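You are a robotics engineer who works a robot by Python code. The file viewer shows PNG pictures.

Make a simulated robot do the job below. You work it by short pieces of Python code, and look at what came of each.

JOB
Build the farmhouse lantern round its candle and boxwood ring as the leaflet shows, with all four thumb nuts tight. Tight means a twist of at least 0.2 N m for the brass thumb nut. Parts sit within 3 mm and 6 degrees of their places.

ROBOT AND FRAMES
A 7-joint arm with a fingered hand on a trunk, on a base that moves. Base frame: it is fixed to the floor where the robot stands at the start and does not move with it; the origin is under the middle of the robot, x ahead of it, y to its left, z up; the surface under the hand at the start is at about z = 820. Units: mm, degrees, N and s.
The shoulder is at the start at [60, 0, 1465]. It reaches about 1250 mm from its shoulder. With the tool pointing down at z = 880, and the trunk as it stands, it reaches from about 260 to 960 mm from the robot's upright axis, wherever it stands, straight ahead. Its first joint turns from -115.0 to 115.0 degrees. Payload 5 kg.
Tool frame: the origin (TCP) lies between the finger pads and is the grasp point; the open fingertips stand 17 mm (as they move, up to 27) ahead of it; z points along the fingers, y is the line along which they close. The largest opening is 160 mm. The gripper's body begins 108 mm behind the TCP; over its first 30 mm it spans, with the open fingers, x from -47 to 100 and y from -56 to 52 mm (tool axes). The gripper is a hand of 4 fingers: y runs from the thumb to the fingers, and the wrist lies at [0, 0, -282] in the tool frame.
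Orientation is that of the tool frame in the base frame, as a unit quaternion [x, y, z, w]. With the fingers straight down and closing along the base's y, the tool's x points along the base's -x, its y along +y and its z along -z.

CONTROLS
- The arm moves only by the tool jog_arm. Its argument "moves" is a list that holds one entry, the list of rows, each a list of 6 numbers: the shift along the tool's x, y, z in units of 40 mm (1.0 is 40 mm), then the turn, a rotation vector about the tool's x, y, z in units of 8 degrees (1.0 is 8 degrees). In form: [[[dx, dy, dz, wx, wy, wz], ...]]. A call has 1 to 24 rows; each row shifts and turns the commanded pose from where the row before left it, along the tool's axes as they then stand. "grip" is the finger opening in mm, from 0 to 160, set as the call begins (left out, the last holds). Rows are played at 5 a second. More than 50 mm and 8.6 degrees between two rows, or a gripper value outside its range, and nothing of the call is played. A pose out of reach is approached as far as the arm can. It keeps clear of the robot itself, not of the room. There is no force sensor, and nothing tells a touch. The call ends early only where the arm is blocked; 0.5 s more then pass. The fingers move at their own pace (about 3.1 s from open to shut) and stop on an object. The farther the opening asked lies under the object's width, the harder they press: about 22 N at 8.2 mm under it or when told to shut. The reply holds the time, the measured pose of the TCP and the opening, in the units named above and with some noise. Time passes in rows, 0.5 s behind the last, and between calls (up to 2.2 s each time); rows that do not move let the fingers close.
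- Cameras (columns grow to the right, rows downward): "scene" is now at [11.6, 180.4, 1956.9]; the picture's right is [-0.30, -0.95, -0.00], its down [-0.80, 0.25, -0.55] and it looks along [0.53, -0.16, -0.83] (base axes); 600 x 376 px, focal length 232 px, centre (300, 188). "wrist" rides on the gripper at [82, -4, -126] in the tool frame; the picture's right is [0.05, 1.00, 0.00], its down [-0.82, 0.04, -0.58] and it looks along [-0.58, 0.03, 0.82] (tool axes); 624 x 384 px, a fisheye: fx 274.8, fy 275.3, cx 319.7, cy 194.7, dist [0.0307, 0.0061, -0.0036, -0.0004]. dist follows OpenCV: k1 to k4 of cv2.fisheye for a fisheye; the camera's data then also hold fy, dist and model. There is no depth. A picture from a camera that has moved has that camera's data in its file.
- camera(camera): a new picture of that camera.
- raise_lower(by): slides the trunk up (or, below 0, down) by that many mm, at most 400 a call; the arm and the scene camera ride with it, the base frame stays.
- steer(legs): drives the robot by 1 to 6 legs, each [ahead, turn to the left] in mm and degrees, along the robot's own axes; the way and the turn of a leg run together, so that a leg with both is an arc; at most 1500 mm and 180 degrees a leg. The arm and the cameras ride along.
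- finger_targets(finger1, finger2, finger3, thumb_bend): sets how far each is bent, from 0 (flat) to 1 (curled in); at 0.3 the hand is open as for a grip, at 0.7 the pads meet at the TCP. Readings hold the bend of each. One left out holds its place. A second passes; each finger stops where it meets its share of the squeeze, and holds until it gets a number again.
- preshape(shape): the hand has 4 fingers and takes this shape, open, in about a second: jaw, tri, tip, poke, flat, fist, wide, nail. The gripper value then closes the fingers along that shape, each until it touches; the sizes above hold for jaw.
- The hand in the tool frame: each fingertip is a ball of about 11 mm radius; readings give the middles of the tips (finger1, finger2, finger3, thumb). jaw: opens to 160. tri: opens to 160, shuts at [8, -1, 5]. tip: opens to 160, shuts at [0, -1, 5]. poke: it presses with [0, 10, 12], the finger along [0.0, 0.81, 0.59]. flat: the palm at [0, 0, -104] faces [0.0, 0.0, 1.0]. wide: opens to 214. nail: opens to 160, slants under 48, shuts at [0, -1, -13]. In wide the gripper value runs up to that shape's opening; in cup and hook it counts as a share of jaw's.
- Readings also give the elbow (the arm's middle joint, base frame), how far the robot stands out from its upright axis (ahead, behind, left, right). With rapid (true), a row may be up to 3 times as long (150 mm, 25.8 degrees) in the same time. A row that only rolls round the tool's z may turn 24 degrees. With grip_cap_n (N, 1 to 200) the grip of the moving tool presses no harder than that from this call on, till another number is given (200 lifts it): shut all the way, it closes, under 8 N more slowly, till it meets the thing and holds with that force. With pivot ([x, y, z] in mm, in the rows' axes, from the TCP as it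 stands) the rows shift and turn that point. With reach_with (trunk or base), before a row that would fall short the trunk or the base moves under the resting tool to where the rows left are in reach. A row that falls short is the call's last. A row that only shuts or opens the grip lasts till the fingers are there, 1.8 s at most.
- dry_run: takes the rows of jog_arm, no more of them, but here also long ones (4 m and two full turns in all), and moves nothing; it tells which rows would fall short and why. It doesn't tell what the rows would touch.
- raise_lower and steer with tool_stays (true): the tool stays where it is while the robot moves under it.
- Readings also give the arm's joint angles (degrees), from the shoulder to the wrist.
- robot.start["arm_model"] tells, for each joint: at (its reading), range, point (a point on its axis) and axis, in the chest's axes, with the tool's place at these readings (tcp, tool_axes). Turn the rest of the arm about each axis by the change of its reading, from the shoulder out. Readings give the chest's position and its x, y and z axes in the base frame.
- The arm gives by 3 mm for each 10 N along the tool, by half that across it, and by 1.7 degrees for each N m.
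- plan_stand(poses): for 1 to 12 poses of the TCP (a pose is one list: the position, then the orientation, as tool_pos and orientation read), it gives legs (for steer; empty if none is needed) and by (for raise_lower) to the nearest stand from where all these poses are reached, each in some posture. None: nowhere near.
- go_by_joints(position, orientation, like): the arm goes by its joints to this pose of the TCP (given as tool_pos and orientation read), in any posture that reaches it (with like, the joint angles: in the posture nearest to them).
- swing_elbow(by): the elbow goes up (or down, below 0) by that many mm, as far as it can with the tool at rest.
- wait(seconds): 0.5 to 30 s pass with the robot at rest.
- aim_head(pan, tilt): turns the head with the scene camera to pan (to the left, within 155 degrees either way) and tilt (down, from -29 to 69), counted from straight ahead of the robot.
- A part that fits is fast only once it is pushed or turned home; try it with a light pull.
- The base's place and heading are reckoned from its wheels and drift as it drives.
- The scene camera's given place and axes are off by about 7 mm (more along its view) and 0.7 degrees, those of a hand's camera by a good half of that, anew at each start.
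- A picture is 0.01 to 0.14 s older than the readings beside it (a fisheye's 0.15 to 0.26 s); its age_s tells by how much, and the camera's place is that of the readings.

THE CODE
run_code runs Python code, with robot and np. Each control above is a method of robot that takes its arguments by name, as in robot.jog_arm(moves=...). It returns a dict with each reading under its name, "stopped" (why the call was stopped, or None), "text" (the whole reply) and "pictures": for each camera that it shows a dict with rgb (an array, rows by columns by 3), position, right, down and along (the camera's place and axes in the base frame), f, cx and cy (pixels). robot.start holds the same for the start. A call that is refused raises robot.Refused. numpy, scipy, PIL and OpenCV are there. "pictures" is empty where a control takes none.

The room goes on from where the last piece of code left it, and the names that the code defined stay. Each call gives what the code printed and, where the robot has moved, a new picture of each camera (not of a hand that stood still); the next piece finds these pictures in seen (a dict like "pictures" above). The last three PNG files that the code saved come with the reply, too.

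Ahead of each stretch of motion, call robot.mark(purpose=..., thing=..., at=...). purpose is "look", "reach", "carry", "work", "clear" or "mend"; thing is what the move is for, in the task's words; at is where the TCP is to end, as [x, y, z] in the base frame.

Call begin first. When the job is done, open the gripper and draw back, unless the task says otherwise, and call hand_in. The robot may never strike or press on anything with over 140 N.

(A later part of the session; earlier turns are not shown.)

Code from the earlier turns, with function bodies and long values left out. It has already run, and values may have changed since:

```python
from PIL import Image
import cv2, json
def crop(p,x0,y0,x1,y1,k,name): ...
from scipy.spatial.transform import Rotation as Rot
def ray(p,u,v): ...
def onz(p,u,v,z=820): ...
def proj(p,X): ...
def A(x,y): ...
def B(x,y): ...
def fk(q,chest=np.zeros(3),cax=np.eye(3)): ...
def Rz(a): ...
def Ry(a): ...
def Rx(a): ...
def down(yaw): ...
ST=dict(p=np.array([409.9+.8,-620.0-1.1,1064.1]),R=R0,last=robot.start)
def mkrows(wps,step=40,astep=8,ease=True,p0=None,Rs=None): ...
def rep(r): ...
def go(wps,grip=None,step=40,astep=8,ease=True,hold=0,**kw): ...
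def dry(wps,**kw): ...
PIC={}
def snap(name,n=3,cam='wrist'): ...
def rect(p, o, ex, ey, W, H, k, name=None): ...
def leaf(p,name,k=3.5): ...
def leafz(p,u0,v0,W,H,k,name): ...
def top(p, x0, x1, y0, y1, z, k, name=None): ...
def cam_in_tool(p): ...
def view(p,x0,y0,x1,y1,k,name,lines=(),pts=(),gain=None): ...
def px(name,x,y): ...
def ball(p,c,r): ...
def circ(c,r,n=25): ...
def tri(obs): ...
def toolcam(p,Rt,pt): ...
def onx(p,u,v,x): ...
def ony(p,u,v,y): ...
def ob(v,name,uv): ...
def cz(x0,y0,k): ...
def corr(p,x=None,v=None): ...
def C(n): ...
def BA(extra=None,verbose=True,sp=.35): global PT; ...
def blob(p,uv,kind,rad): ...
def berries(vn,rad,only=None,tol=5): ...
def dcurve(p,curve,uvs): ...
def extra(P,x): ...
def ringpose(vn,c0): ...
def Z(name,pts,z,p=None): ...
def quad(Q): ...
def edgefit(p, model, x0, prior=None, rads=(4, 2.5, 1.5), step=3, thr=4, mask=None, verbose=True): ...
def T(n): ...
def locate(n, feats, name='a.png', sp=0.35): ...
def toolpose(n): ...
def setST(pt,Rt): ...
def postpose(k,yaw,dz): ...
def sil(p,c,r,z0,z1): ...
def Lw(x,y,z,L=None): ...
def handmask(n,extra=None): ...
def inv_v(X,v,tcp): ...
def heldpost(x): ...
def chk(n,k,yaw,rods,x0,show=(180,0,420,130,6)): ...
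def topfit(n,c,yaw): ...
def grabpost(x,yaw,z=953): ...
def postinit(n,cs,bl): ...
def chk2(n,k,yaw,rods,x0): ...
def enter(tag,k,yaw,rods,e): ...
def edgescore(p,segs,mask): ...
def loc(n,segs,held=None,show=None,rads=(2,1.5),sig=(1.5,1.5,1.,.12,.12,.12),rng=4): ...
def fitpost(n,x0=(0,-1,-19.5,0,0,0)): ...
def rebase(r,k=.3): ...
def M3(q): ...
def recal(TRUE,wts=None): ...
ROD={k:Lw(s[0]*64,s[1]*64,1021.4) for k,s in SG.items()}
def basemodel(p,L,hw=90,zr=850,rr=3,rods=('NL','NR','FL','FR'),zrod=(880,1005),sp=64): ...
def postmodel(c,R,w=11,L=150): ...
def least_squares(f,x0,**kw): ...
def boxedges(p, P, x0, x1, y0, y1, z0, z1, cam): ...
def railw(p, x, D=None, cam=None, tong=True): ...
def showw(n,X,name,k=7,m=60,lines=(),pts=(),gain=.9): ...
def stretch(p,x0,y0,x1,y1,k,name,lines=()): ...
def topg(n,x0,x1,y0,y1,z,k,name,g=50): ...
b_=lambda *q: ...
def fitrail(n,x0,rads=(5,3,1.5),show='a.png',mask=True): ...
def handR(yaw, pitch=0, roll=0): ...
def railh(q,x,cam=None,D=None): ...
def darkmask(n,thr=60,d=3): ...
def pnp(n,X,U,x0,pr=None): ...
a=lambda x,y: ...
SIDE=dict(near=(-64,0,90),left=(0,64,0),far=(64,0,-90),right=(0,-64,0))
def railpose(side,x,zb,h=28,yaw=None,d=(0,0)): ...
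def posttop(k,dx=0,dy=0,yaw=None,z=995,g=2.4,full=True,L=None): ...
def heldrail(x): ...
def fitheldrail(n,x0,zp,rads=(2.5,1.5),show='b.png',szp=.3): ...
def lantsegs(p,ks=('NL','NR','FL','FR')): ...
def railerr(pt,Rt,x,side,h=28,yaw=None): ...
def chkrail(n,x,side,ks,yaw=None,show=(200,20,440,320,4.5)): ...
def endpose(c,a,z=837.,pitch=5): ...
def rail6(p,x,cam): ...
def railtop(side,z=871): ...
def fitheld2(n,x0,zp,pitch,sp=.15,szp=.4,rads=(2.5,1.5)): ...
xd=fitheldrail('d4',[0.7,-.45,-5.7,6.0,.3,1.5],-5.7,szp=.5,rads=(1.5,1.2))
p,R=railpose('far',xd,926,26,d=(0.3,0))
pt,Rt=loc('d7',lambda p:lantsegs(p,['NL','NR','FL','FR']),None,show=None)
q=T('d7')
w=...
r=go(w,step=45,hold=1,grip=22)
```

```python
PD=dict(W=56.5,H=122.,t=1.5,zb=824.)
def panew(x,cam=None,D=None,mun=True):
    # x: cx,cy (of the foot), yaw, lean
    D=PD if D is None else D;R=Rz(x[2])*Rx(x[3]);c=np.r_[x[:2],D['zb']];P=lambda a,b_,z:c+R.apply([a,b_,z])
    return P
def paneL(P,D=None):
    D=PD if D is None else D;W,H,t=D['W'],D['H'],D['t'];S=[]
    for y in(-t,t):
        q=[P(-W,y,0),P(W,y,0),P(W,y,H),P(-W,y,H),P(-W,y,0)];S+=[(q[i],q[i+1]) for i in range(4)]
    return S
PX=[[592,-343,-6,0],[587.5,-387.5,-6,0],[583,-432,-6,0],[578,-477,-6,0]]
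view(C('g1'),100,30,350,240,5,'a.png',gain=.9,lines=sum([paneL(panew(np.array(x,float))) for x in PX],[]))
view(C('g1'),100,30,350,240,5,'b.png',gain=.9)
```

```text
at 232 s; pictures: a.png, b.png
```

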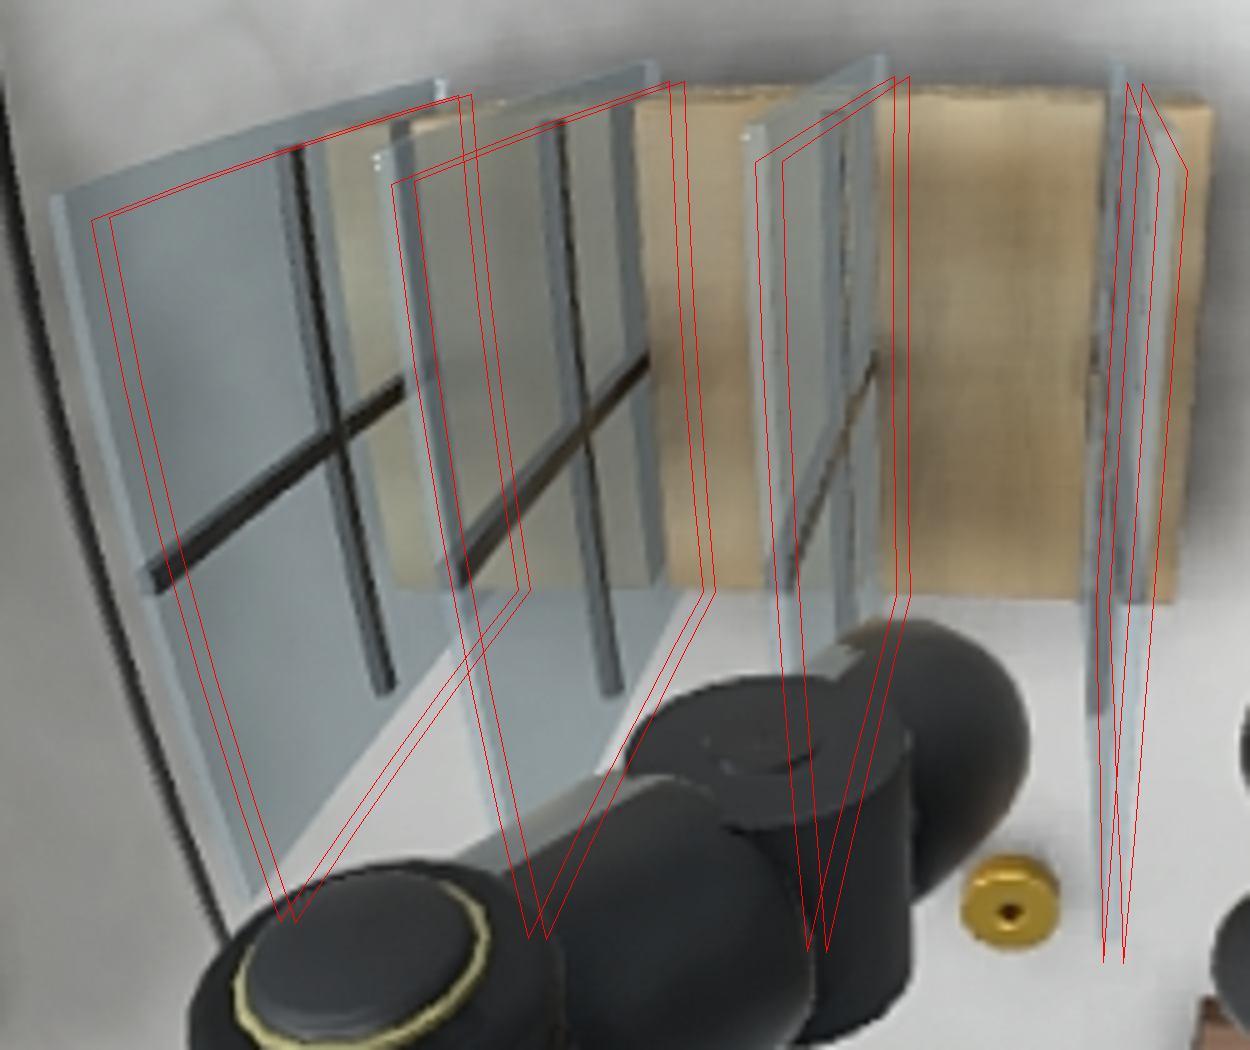

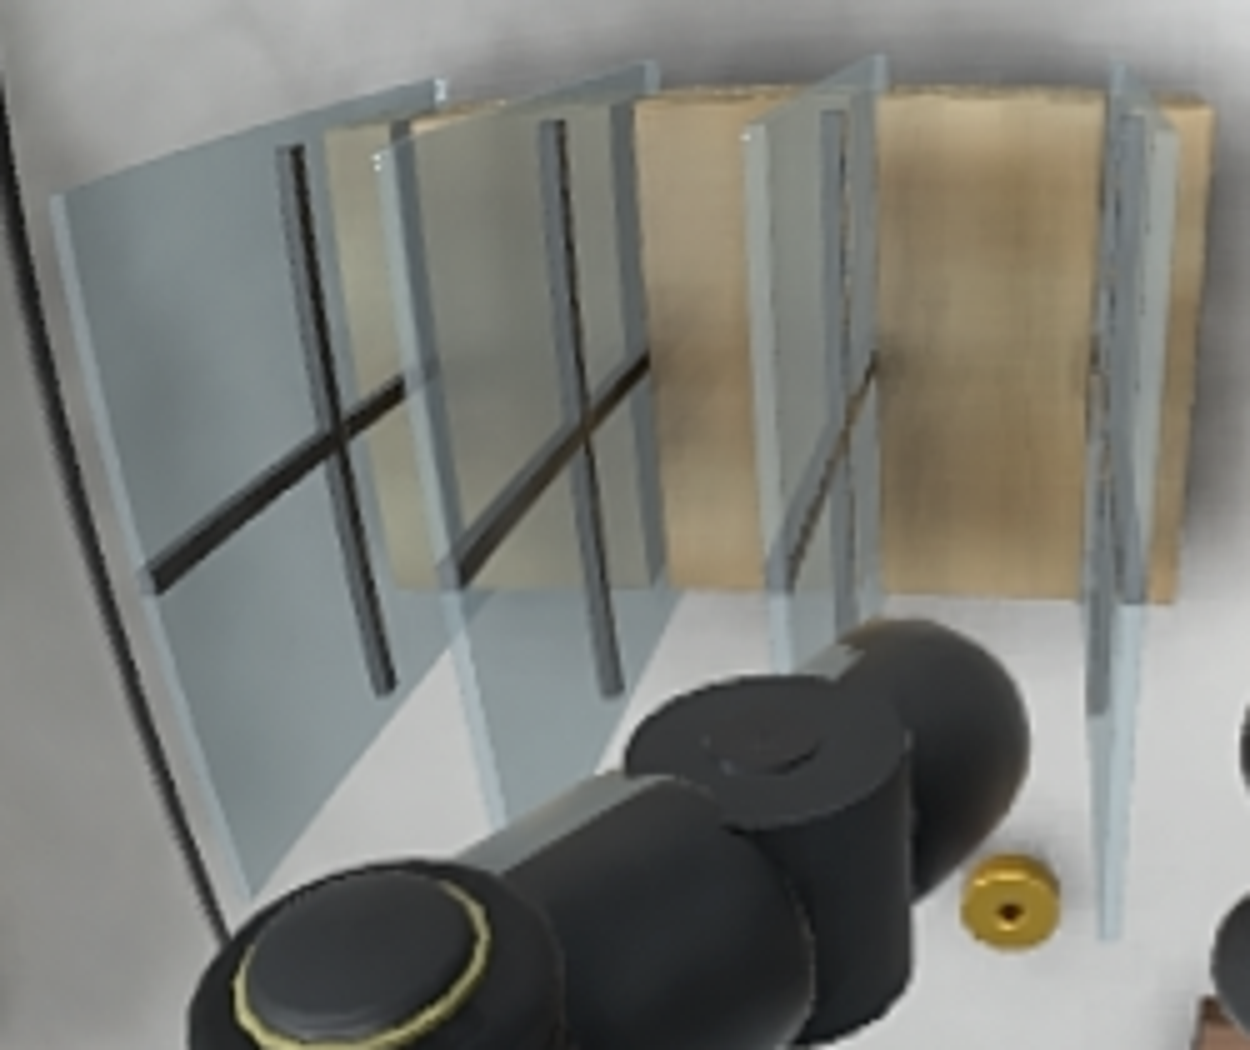

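```python
p=C('g1');f_=lambda x,y:np.array(px('b.png',x,y))
obs=[(0,-1,1,f_(1167,131)),(0,1,1,f_(1109,939)),(0,-1,0,f_(1118,63)),(1,-1,1,f_(754,125)),(1,-1,0,f_(880,55)),(2,-1,1,f_(383,148)),(2,-1,0,f_(652,61)),(3,-1,1,f_(57,194)),(3,1,1,f_(246,897)),(3,-1,0,f_(439,79)),(3,0,.5,f_(335,436)),(2,0,.5,f_(581,423)),(1,0,.5,f_(843,430))]
def mk(x):
    D=dict(W=x[12],H=x[0],t=1.5,zb=x[1]);n_=Rz(x[4]).apply([0,-1,0])[:2];u_=Rz(x[4]).apply([1,0,0])[:2]
    return D,[np.r_[x[2:4]+n_*x[5]*i+u_*x[13+i],x[4],x[6+i]] for i in range(4)]
def res(x):
    D,X=mk(x);e=[proj(p,panew(X[i],D=D)(s*D['W'],0,h*D['H']))[0]-uv for i,s,h,uv in obs]
    return np.r_[np.ravel(e)/.3,x[6:12]/2,(x[12]-56.5)/.3,x[13:17]/.7,(x[5]-45)/2,(x[1]-825)/3]
rr=least_squares(res,np.r_[122,824,590,-346,-6,45,np.zeros(6),56.5,np.zeros(4)]);print(rr.x,np.abs(rr.fun).max())
D_,PX=mk(rr.x);print(D_,PX);print([panew(x,D=D_)(0,0,D_['H']) for x in PX],toolpose('g1')[0])
view(p,100,30,350,240,5,'a.png',gain=.9,lines=sum([paneL(panew(x,D=D_),D_) for x in PX],[]))
```

```text
[ 120.2  825.2  587.5 -345.7   -5.9   45.4   -1.1   -1.1   -1.1    1.2    0.    -0.    56.5    0.1    0.2   -0.2   -0.1] 2.0135623557913602
{'W': np.float64(56.50283493131147), 'H': np.float64(120.18080730612131), 't': 1.5, 'zb': np.float64(825.1983809069114)} [array([ 587.6, -345.7,   -5.9,   -1.1]), array([ 583.1, -390.9,   -5.9,   -1.1]), array([ 578. , -436. ,   -5.9,   -1.1]), array([ 573.5, -481.1,   -5.9,    1.2])]
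[array([ 587.8, -343.5,  945.4]), array([ 583.3, -388.6,  945.4]), array([ 578.3, -433.8,  945.4]), array([ 573.2, -483.7,  945.4])] [ 590.9 -344.3  982.9]
at 232 s; pictures: a.png
```

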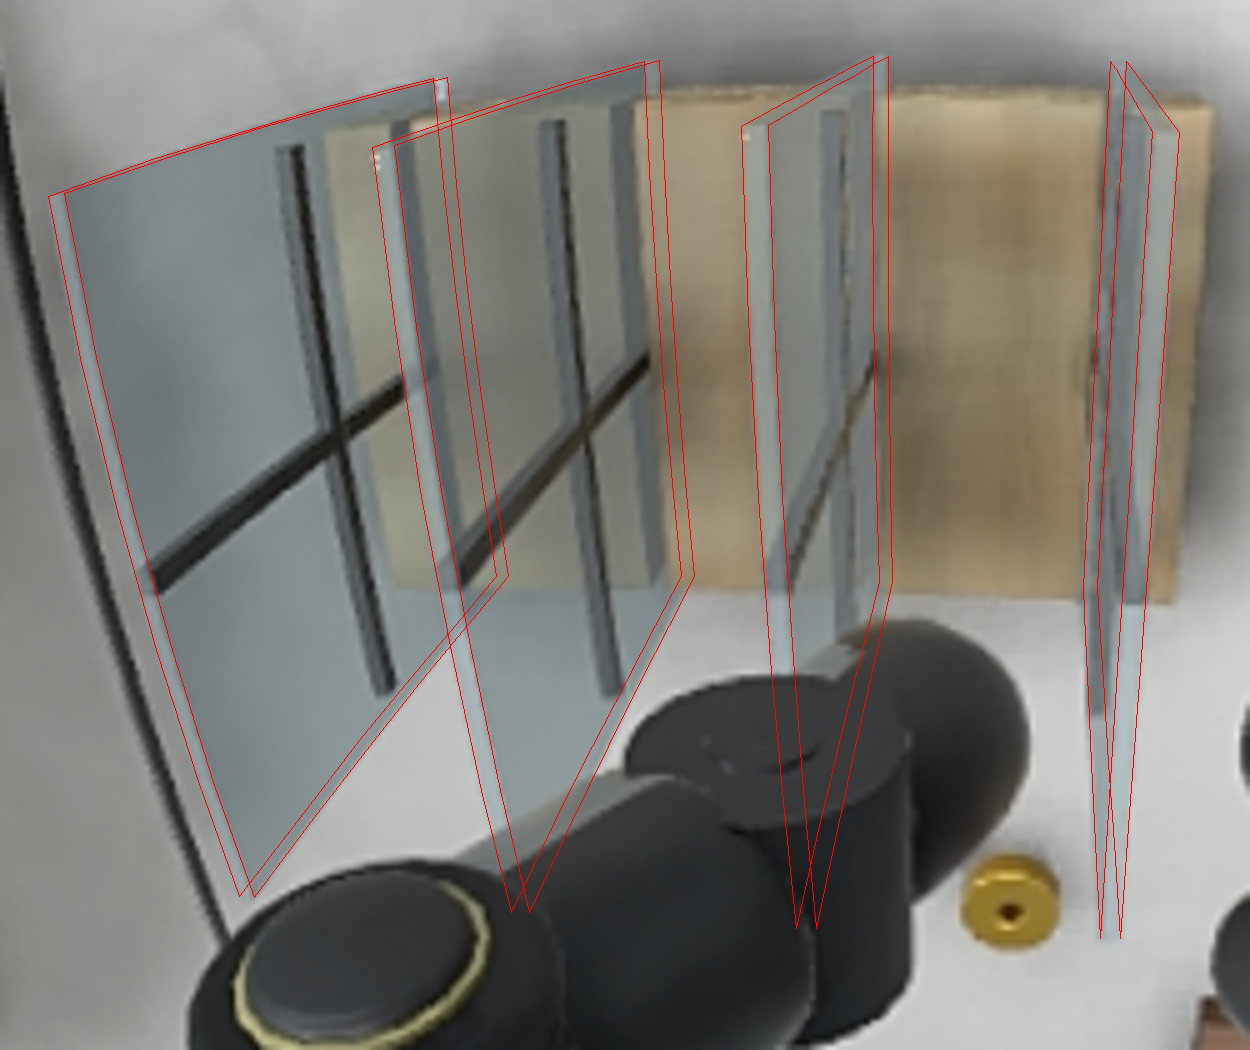

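```python
PD.update(H=120.5,zb=825.)
pt,Rt=toolpose('g1');setST(pt,Rt)
def panegrip(x,z=941.):
    c=panew(x)(0,0,PD['H']);return np.r_[c[:2],z]+Rz(x[2]).apply([0,1.5,0]),down(x[2])
pg,Rg=panegrip(PX[0])
robot.mark(purpose='reach',thing='glass pane (first)',at=list(map(float,pg)))
r=go([(pg+[0,0,22],Rg),(pg,Rg)],step=16,grip=18,hold=0)
snap('g2',4);print(toolpose('g2')[0],r['fingertips'])
view(C('g2'),180,20,440,300,4,'a.png',gain=.9,lines=sum([paneL(panew(x)) for x in PX[:2]],[]))
```

```text
t 232.8 pos [585.9, -339.5, 940.6] err [-2.   2.5 -0.4] rot err [-0.2  0.1 -0.4] w 18.5 q [42.4, 59.5, 0.4, 119.0, -22.0, 1.5, -104.0] stop None
[ 586.6 -340.   942. ] [[29.8, 19.6, 5.2], [-0.1, 19.1, 5.8], [-29.8, 19.7, 6.9], [0.5, -21.6, 4.1]]
at 233 s; pictures: scene, wrist, a.png
```

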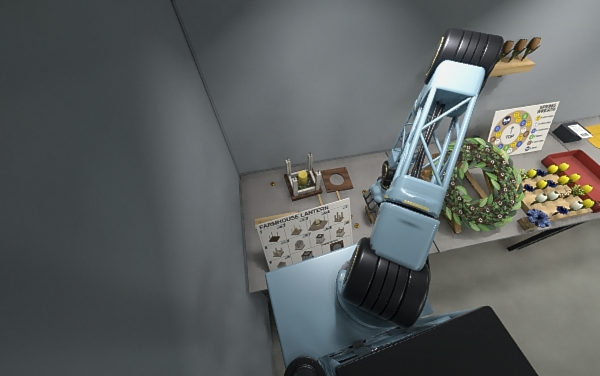

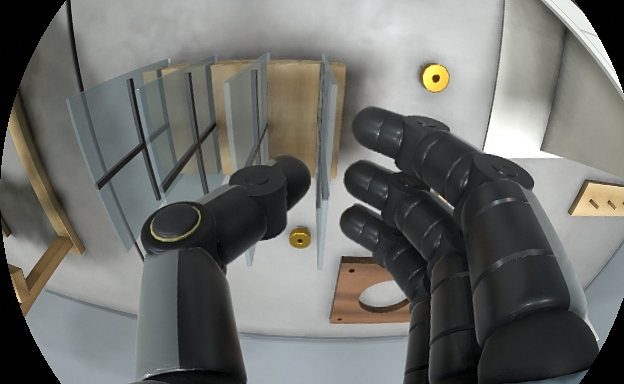

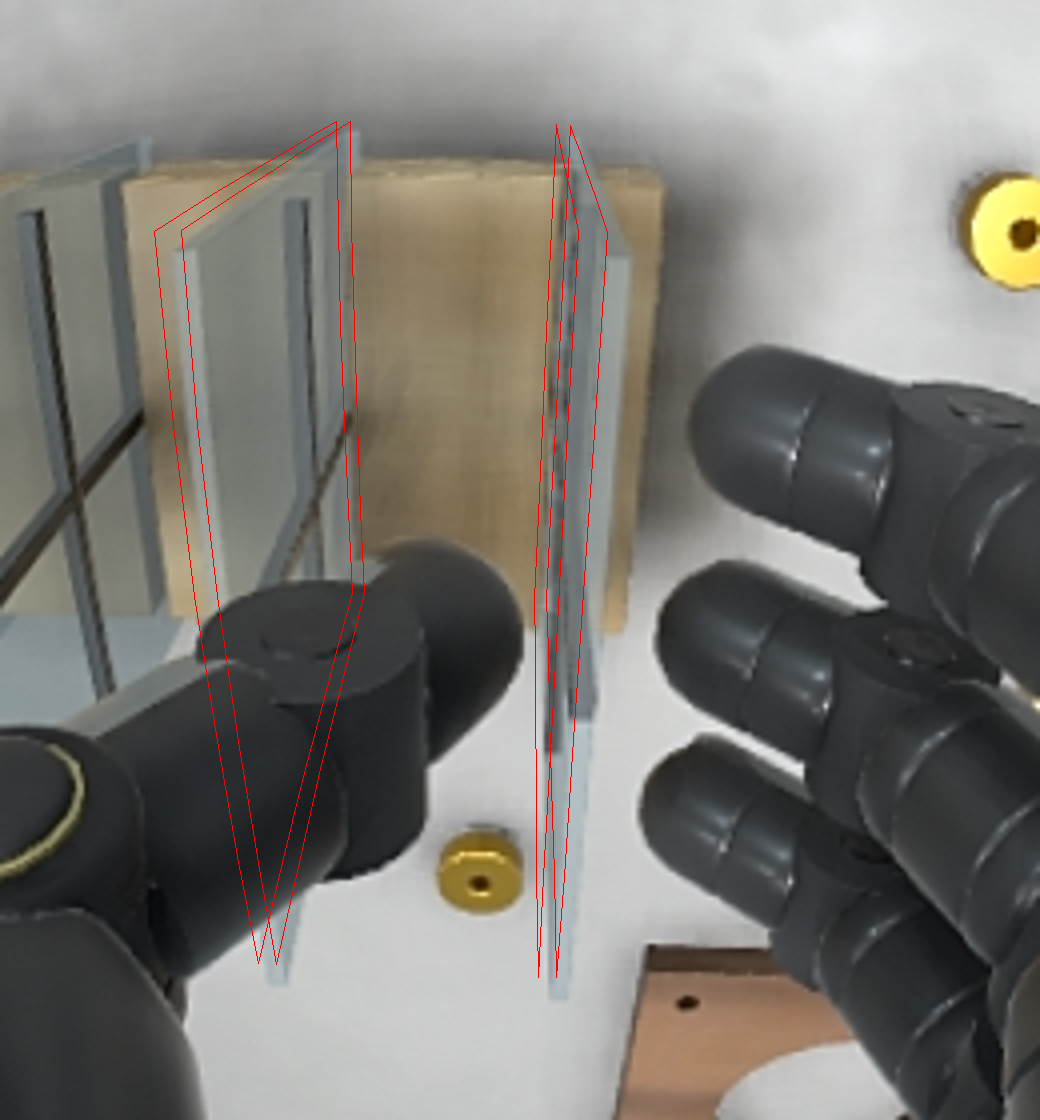

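```python
def panetool(n,tn,tf,bn,extra=(),x0=None,src='a.png'):
    f_=lambda q:np.array(px(src,*q));W,H=PD['W'],PD['H']
    X=np.array([[W,0,0],[-W,0,0],[W,0,H]]+[e[0] for e in extra]);U=np.array([f_(q) for q in[tn,tf,bn]+[e[1] for e in extra]])
    return pnp(n,X,U,np.array([0,-1,-4,0,0,0.]) if x0 is None else x0)
print(panetool('g2',(618,257),(558,997),(572,135)))
r=robot.jog_arm(moves=[[[0.]*6]*7],grip=0);rep(r);print(r['fingertips'])
snap('g3',6);view(C('g3'),260,30,400,290,5,'a.png',gain=.9)
```

```text
pnp [-3.5 -1.2 -6.   1.3  0.   0.2] res 9.002292244986165e-10
[-3.5 -1.2 -6.   1.3  0.   0.2]
t 235.2 pos [585.9, -339.3, 940.6] err [-2.   2.7 -0.4] rot err [-0.1  0.1 -0.2] w 0.1 q [42.4, 59.5, 0.5, 119.0, -22.0, 1.6, -104.1] stop None
[[30.6, 10.4, 5.7], [0.1, 9.5, 6.2], [-30.5, 10.1, 6.5], [0.5, -10.6, 4.2]]
at 235 s; pictures: scene, wrist, a.png
```

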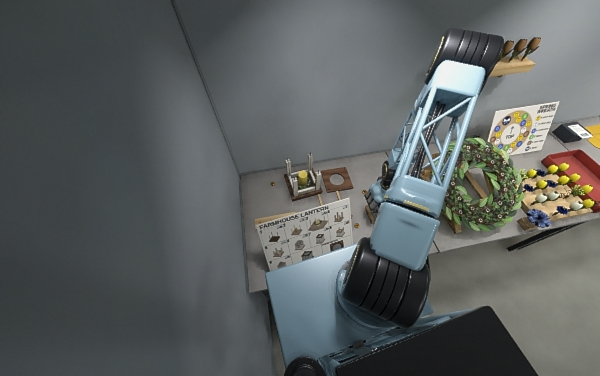

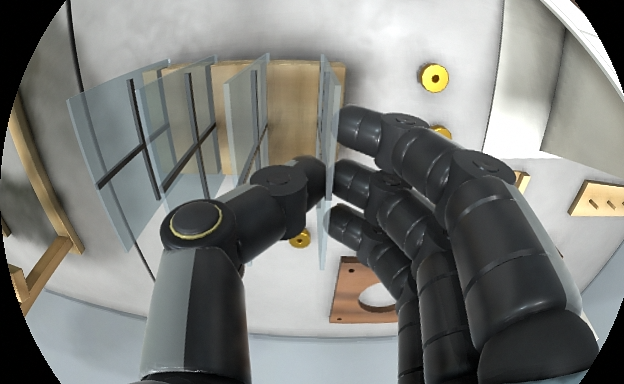

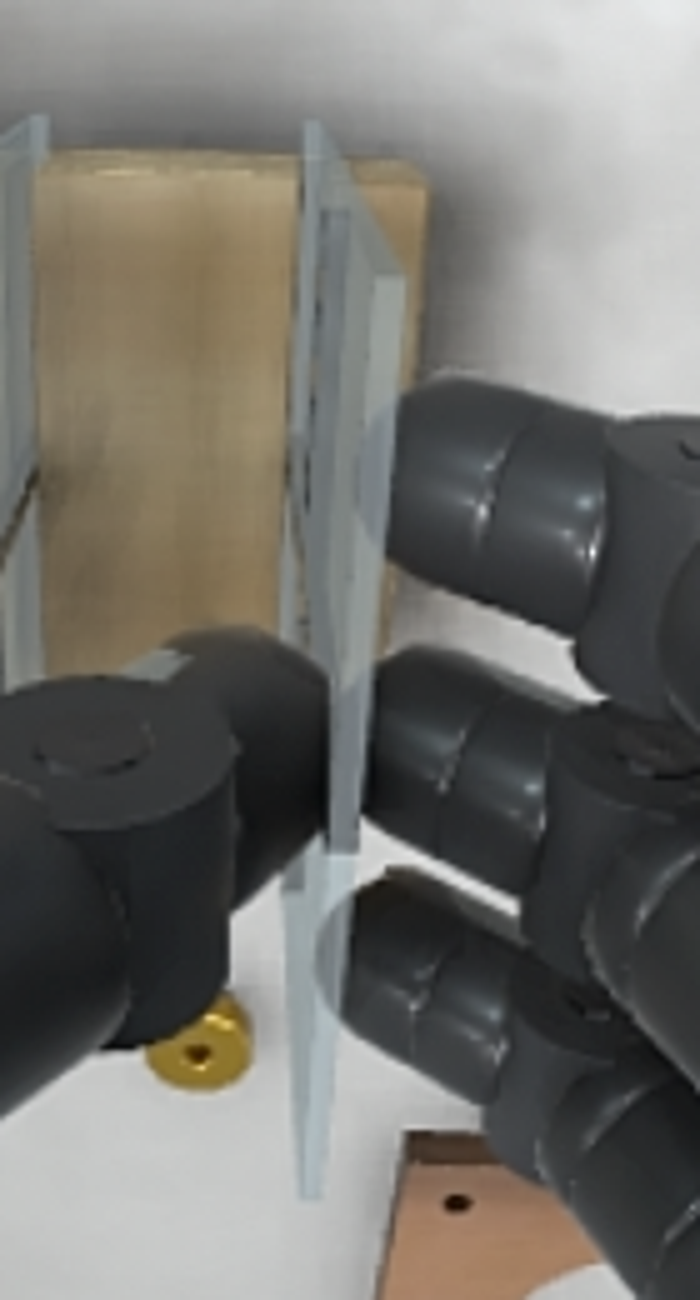

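```python
p0=ST['p'].copy()
robot.mark(purpose='carry',thing='glass pane (first) to the left side',at=[889.5,11.,990.])
r=go([(p0+[0,0,50],None)],step=14,hold=1);print(r['fingertips'])
snap('g4',6);view(C('g4'),260,30,400,290,5,'a.png',gain=.9)
```

```text
t 236.9 pos [587.4, -339.8, 993.4] err [-0.5  2.2  2.4] rot err [-0.1  0.1 -0.2] w 0.1 q [43.7, 53.4, 2.1, 122.0, -22.7, 5.0, -103.8] stop None
[[30.6, 10.4, 5.7], [0.1, 9.5, 6.2], [-30.5, 10.1, 6.5], [0.5, -10.6, 4.2]]
at 237 s; pictures: scene, wrist, a.png
```

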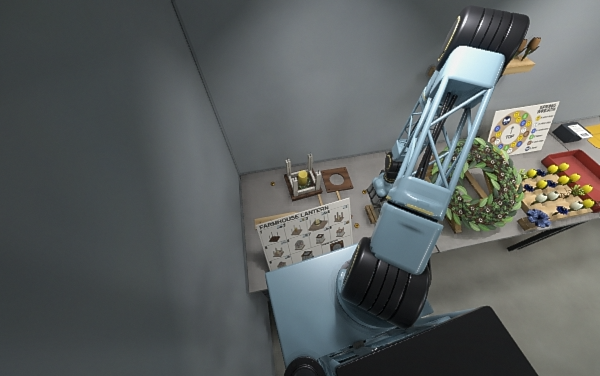

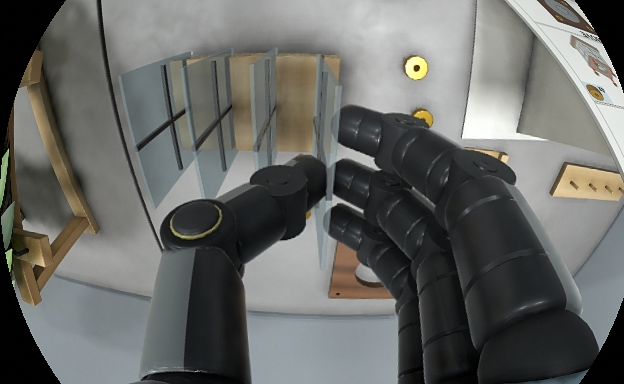

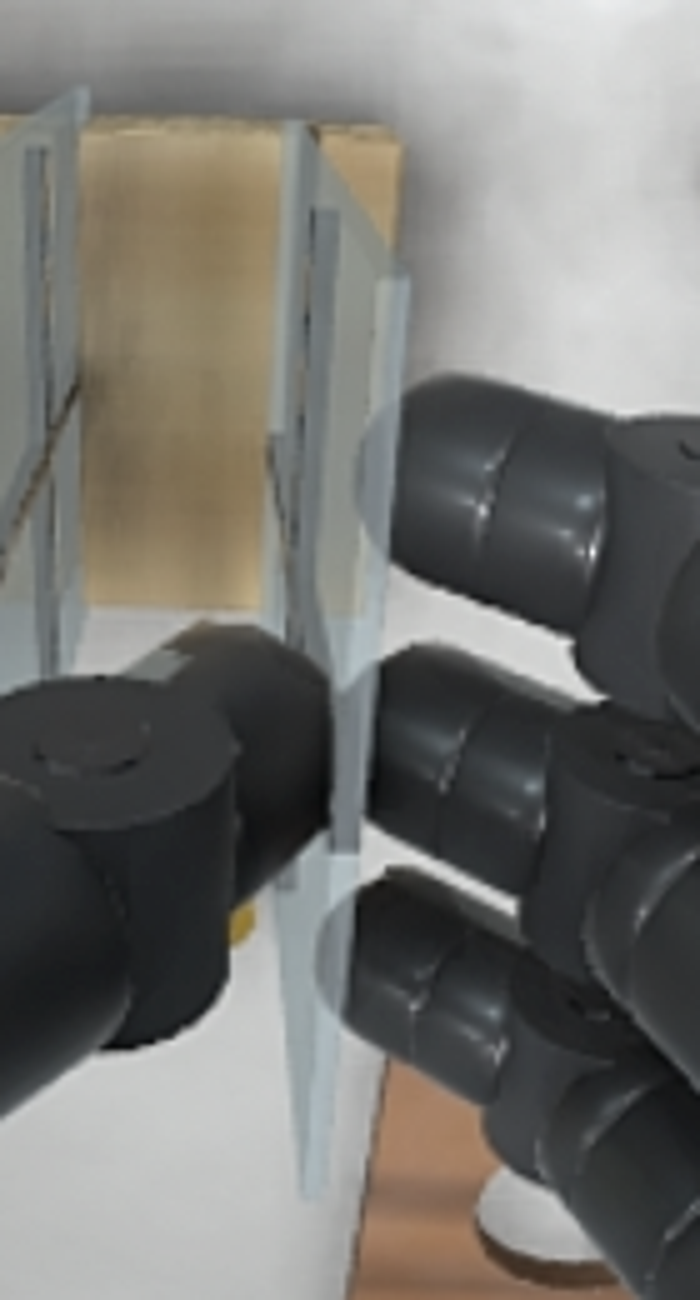

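```python
H=PD['H']
xp=panetool('g4',(392,275),(313,1200),(295,121),extra=[([0,0,H],(277,434))])
def paneh(x):
    R=Rot.from_rotvec(x[3:],degrees=True);return lambda a,b_,z:x[:3]+R.apply([a,b_,z])
def heldpane(x):
    P=paneh(x);return np.array([P(a,b_,z) for a in(-56.5,56.5) for b_ in(-1.5,1.5) for z in(0,PD['H'])])
ph,Rh=railpose('left',xp,1028,H);print(ph)
w=[(np.array([600,-335,1060]),None),(np.array([690,-250,1135]),Rh),(ph+[-50,-70,14],Rh),(ph+[0,0,8],Rh),(ph,Rh)]
r=go(w,step=40,hold=2)
snap('g5',8)
pt,Rt=loc('g5',lambda p:lantsegs(p),heldpane(xp),show=(240,20,400,280,5));setST(pt,Rt);railerr(pt,Rt,xp,'left',H)
view(T('g5'),260,30,400,290,5,'b.png',gain=.9,lines=paneL(paneh(xp)))
```

```text
pnp [-3.6  0.6 -6.4  3.7  0.1  0. ] res 0.9149216968919518
[ 886.    10.8 1142.1]
t 240.6 pos [886.6, 13.9, 1141.3] err [ 0.6  3.1 -0.8] rot err [-0.1  0.2 -0.3] w 0.1 q [9.6, 46.4, 12.6, 100.8, -9.9, 33.9, -82.2] stop None
fit [1.66, 0.26, -0.08, -0.09, 0.26, -0.05] sd [0.2, 0.2, 0.25, 0.05, 0.04, 0.05] n 169 med 0.17
ends (along, across, depth): near [ -2.8   2.5 -32.8] far [ -2.8   1.7 -32.3] rot [0.3 0.3 0.4]
at 241 s; pictures: scene, wrist, a.png, b.png
```

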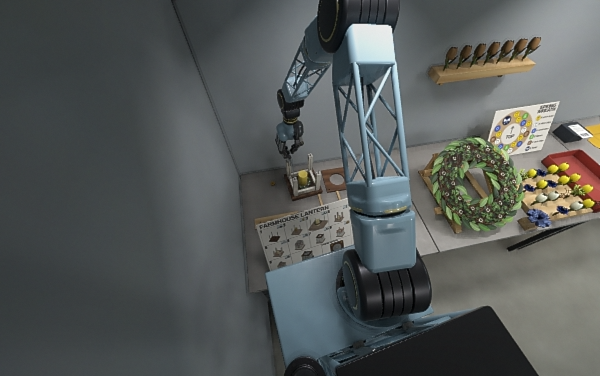

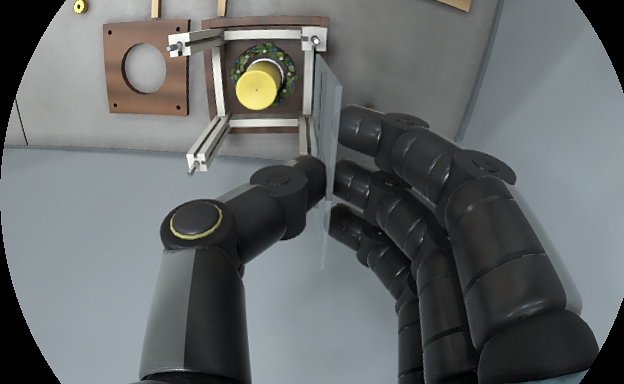

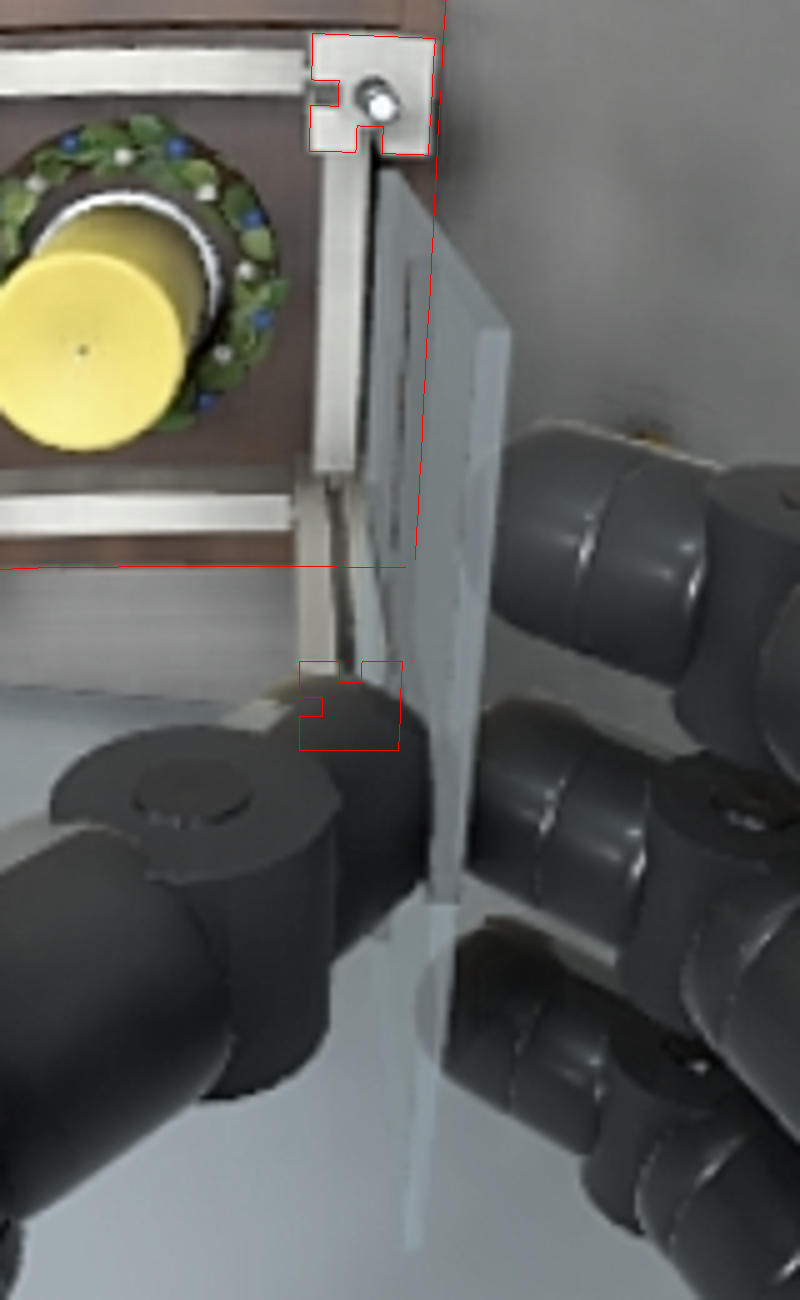

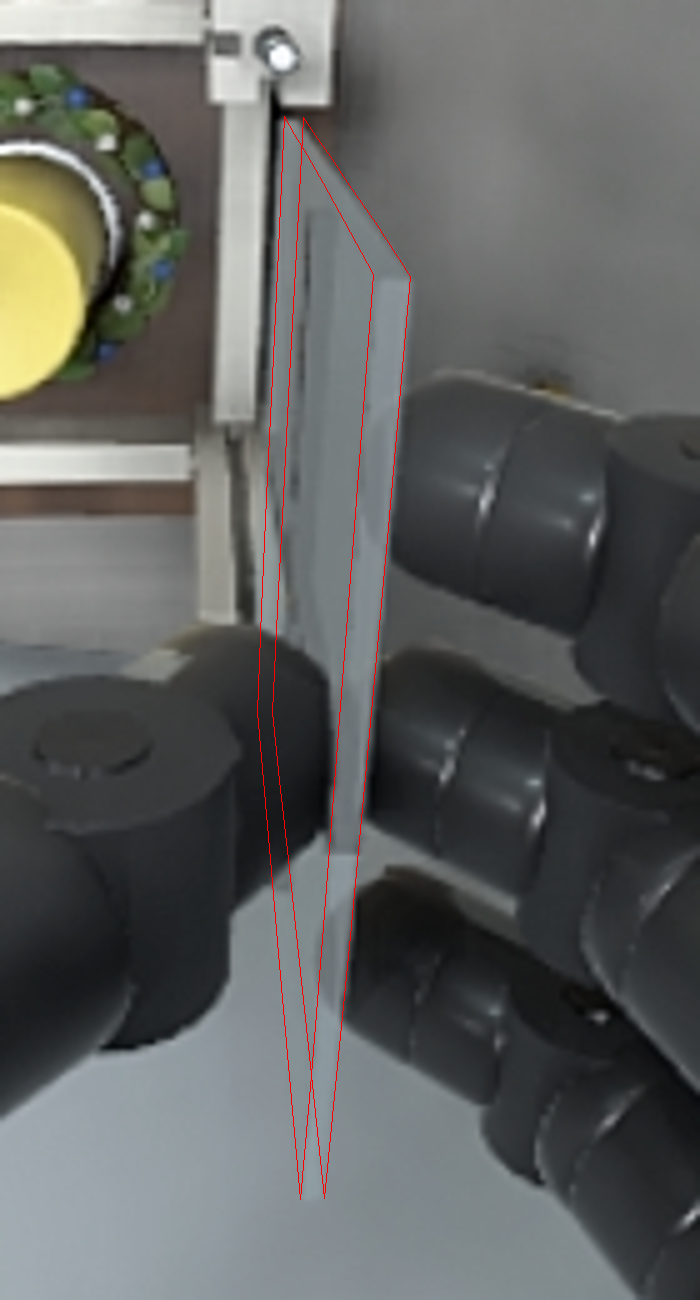

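```python
def paneS(x):
    P=paneh(x);W,H,t=PD['W'],PD['H'],PD['t']
    return [(P(W,t,0),P(-W,t,0)),(P(W,-t,0),P(-W,-t,0)),(P(W,t,0),P(W,t,H)),(P(W,-t,H),P(-W,-t,H)),(P(-W,-t,0),P(-W,-t,H*.75)),(P(-W,-t,0),P(-W,t,0)),(P(W,-t,0),P(W,t,0)),(P(W,-t,H),P(W,t,H))]
def fitpane(n,x0,rads=(2,1.5,1.2),show='b.png',sig=(1,1,.5,1.5,.5,1)):
    q=T(n);x0=np.array(x0,float)
    m=np.zeros((384,624),np.uint8);cv2.circle(m,(307,176),25,1,-1)
    x,L=edgefit(q,paneS,x0,rads=rads,step=2,thr=3,mask=m>0,prior=lambda x:(x-x0)/np.array(sig))
    if show:view(q,290,40,370,280,6,show,lines=paneL(paneh(x)),gain=.9)
    return x
xp1=xp.copy();xp1[3]=4.2
xp=fitpane('g5',xp1)
railerr(pt,Rt,xp,'left',H)
r=go([railpose('left',xp,1021,H),railpose('left',xp,1000,H)],step=10,hold=2)
def chkpane(n,x,side,yaw=None,show=(280,20,360,200,7),fit=True):
    snap(n,8)
    if fit:x=fitpane(n,x)
    pt,Rt=loc(n,lambda p:lantsegs(p),heldpane(x),show=None);setST(pt,Rt);railerr(pt,Rt,x,side,PD['H'],yaw)
    if show:view(C(n),*show,'a.png',lines=sum([posttop(k) for k in ROD],[]),gain=.9)
    return x
xp=chkpane('g6',xp,'left')
```

```text
fit [-3.91, 0.67, -5.88, 5.09, 0.94, 0.14] sd [0.16, 0.06, 0.67, 0.04, 0.13, 0.05] n 217 med 0.24
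ends (along, across, depth): near [ -1.4  -0.2 -33.2] far [ -1.4  -1.2 -31.2] rot [1.7 1.1 0.5]
t 241.9 pos [883.2, 9.8, 1112.4] err [-2.6 -1.  -2.1] rot err [-0.2  0.1  0. ] w 0.1 q [11.3, 48.6, 13.5, 101.9, -10.0, 29.9, -83.8] stop None
fit [-5.06, 1.2, 0.34, 6.03, 2.25, -0.03] sd [0.2, 0.08, 0.91, 0.06, 0.16, 0.04] n 212 med 0.19
fit [1.19, -0.65, -0.91, -0.11, 0.15, -0.07] sd [0.16, 0.16, 0.21, 0.05, 0.04, 0.04] n 180 med 0.16
ends (along, across, depth): near [ 2.9 -1.3  2. ] far [ 3.  -0.8  4.5] rot [ 1.1  1.4 -0.3]
at 242 s; pictures: scene, wrist, b.png, a.png
```

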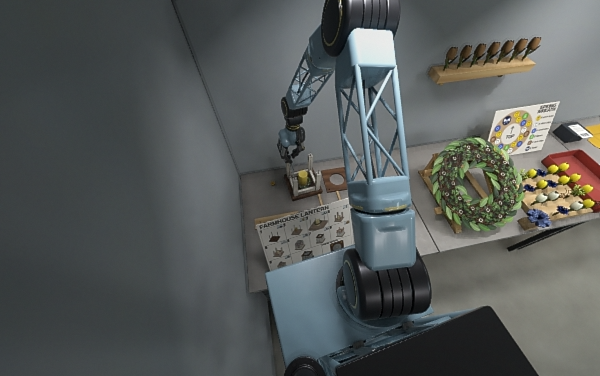

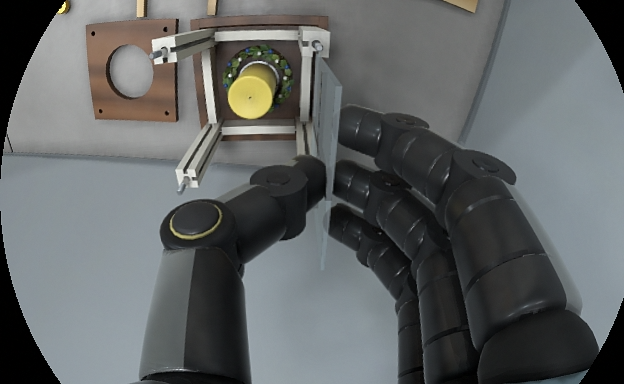

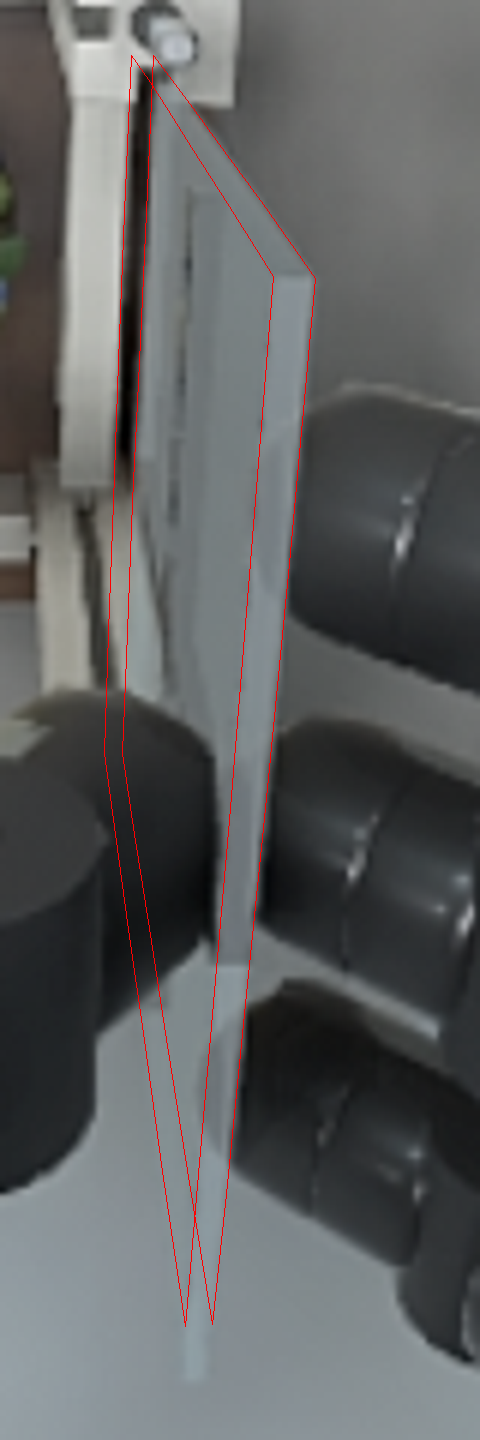

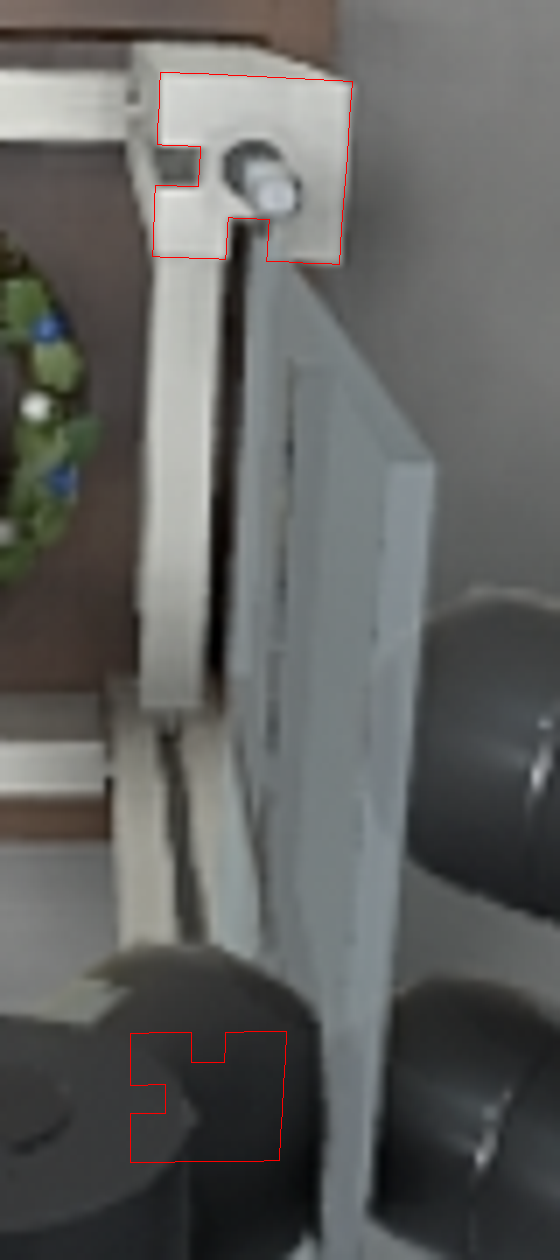

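```python
xp=np.array([-3.6,0.6,-6.4,4.2,0.1,0.]);q=T('g6')
view(q,296,35,346,165,10,'a.png',gain=.9)
view(q,296,35,346,165,10,'b.png',gain=.9,lines=paneL(paneh(xp)))
im=PIC['g6']['rgb'].astype(int)
np.set_printoptions(linewidth=200)
for v in(56,62,80,100,112,135,145,152):print(v,im[v,306:324,2])
print(np.arange(306,324))
```

```text
56 [172 175 175 177 184 188 134  14  20  67 120 135 145 146 139 145 153 154]
62 [176 169 172 172 173  97  21  22  29 108 128 130 125 119 116 119 117 119]
80 [179 181 184 195 105  45  25  36  69 133 131 129 120 115 107  84 112 112]
100 [166 169 169 142  17   2  33  87 132 129 128 117 115  99  83 112 110 110]
112 [127 132 108  43   0   6  69 114 128 125 113 114 108 107 109 110 109 108]
135 [ 46 108 137 136 136 137 143 148 118  71 103  79  92 105 109 106 107 117]
145 [ 48  50 102 146 144 140 145 149 145 132 110  59  86 107 106 105 114 119]
152 [ 44  41  52  91 144 147 147 144 140 134 122  82  83  96 107 106 106 113]
[306 307 308 309 310 311 312 313 314 315 316 317 318 319 320 321 322 323]
at 242 s; pictures: a.png, b.png
```

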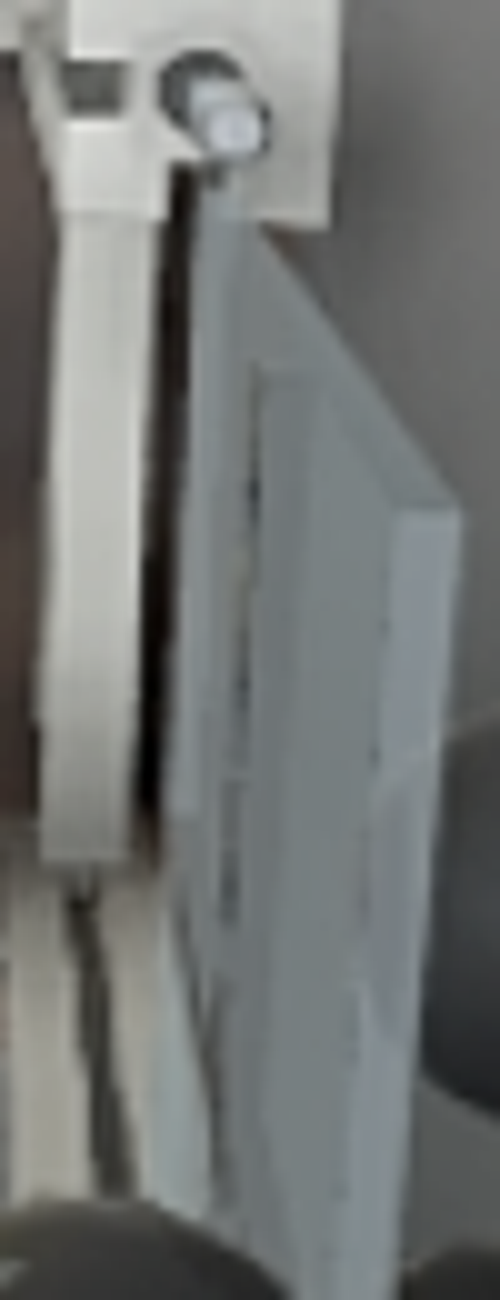

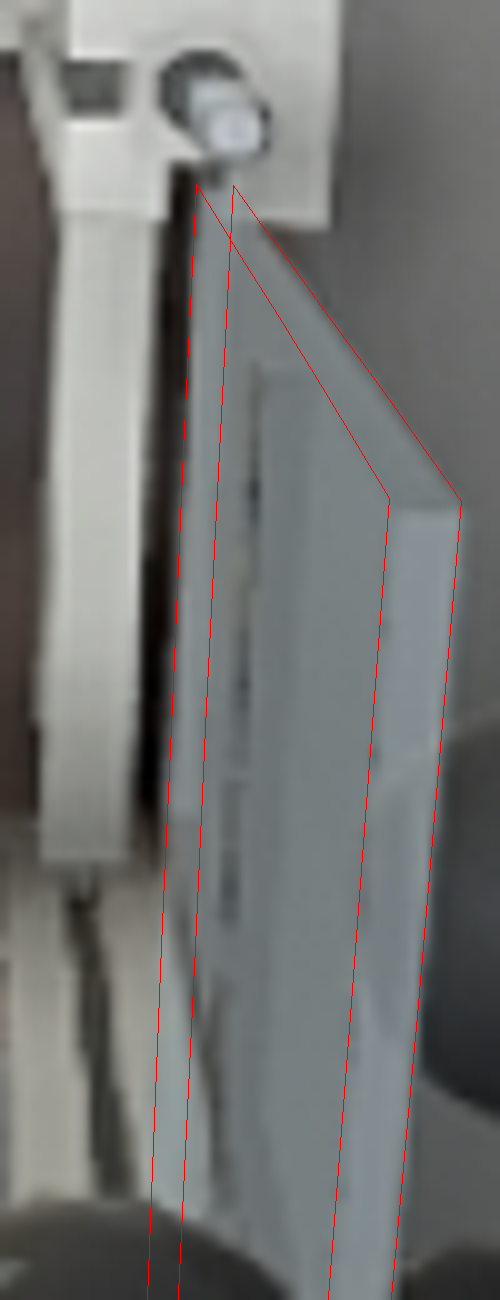

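```python
xp=np.array([-3.8,0.6,-6.4,4.2,0.15,0.])
railerr(ST['p'],ST['R'],xp,'left',H)
r=go([railpose('left',xp,997.5,H)],step=4,astep=1,hold=2)
xp=chkpane('g7',xp,'left',fit=False,show=None)
def showpane(n,x,box=(296,30,346,165),k=10,name='a.png'):
    pt,Rt=toolpose(n);L=[(pt+Rt.apply(a),pt+Rt.apply(b_)) for a,b_ in paneL(paneh(x))]
    p=C(n);view(p,*box,k,'t1.png',gain=.9);view(p,*box,k,'t2.png',gain=.9,lines=L+sum([posttop(k_) for k_ in ROD],[]))
    a,b_=Image.open('t1.png'),Image.open('t2.png');im=Image.new('RGB',(a.width*2,a.height));im.paste(a,(0,0));im.paste(b_,(a.width,0));im.save(name)
    import os;os.remove('t1.png');os.remove('t2.png')
showpane('g7',xp)
```

```text
ends (along, across, depth): near [-0.1  1.5 -2.7] far [-0.1  1.8 -4. ] rot [-0.7 -0.7 -0.2]
t 242.9 pos [886.2, 8.6, 1110.7] err [ 0.4 -2.2 -0.9] rot err [ 0.5 -0.2  0.2] w 0.1 q [10.9, 49.0, 13.2, 101.1, -10.2, 30.9, -83.6] stop None
fit [1.15, 1.77, -0.95, -0.17, 0.15, -0.06] sd [0.17, 0.16, 0.22, 0.05, 0.04, 0.04] n 178 med 0.16
ends (along, across, depth): near [-0.8  0.  -2.8] far [-0.8  0.2 -3.1] rot [-0.4 -0.1 -0.1]
at 243 s; pictures: scene, wrist, a.png
```

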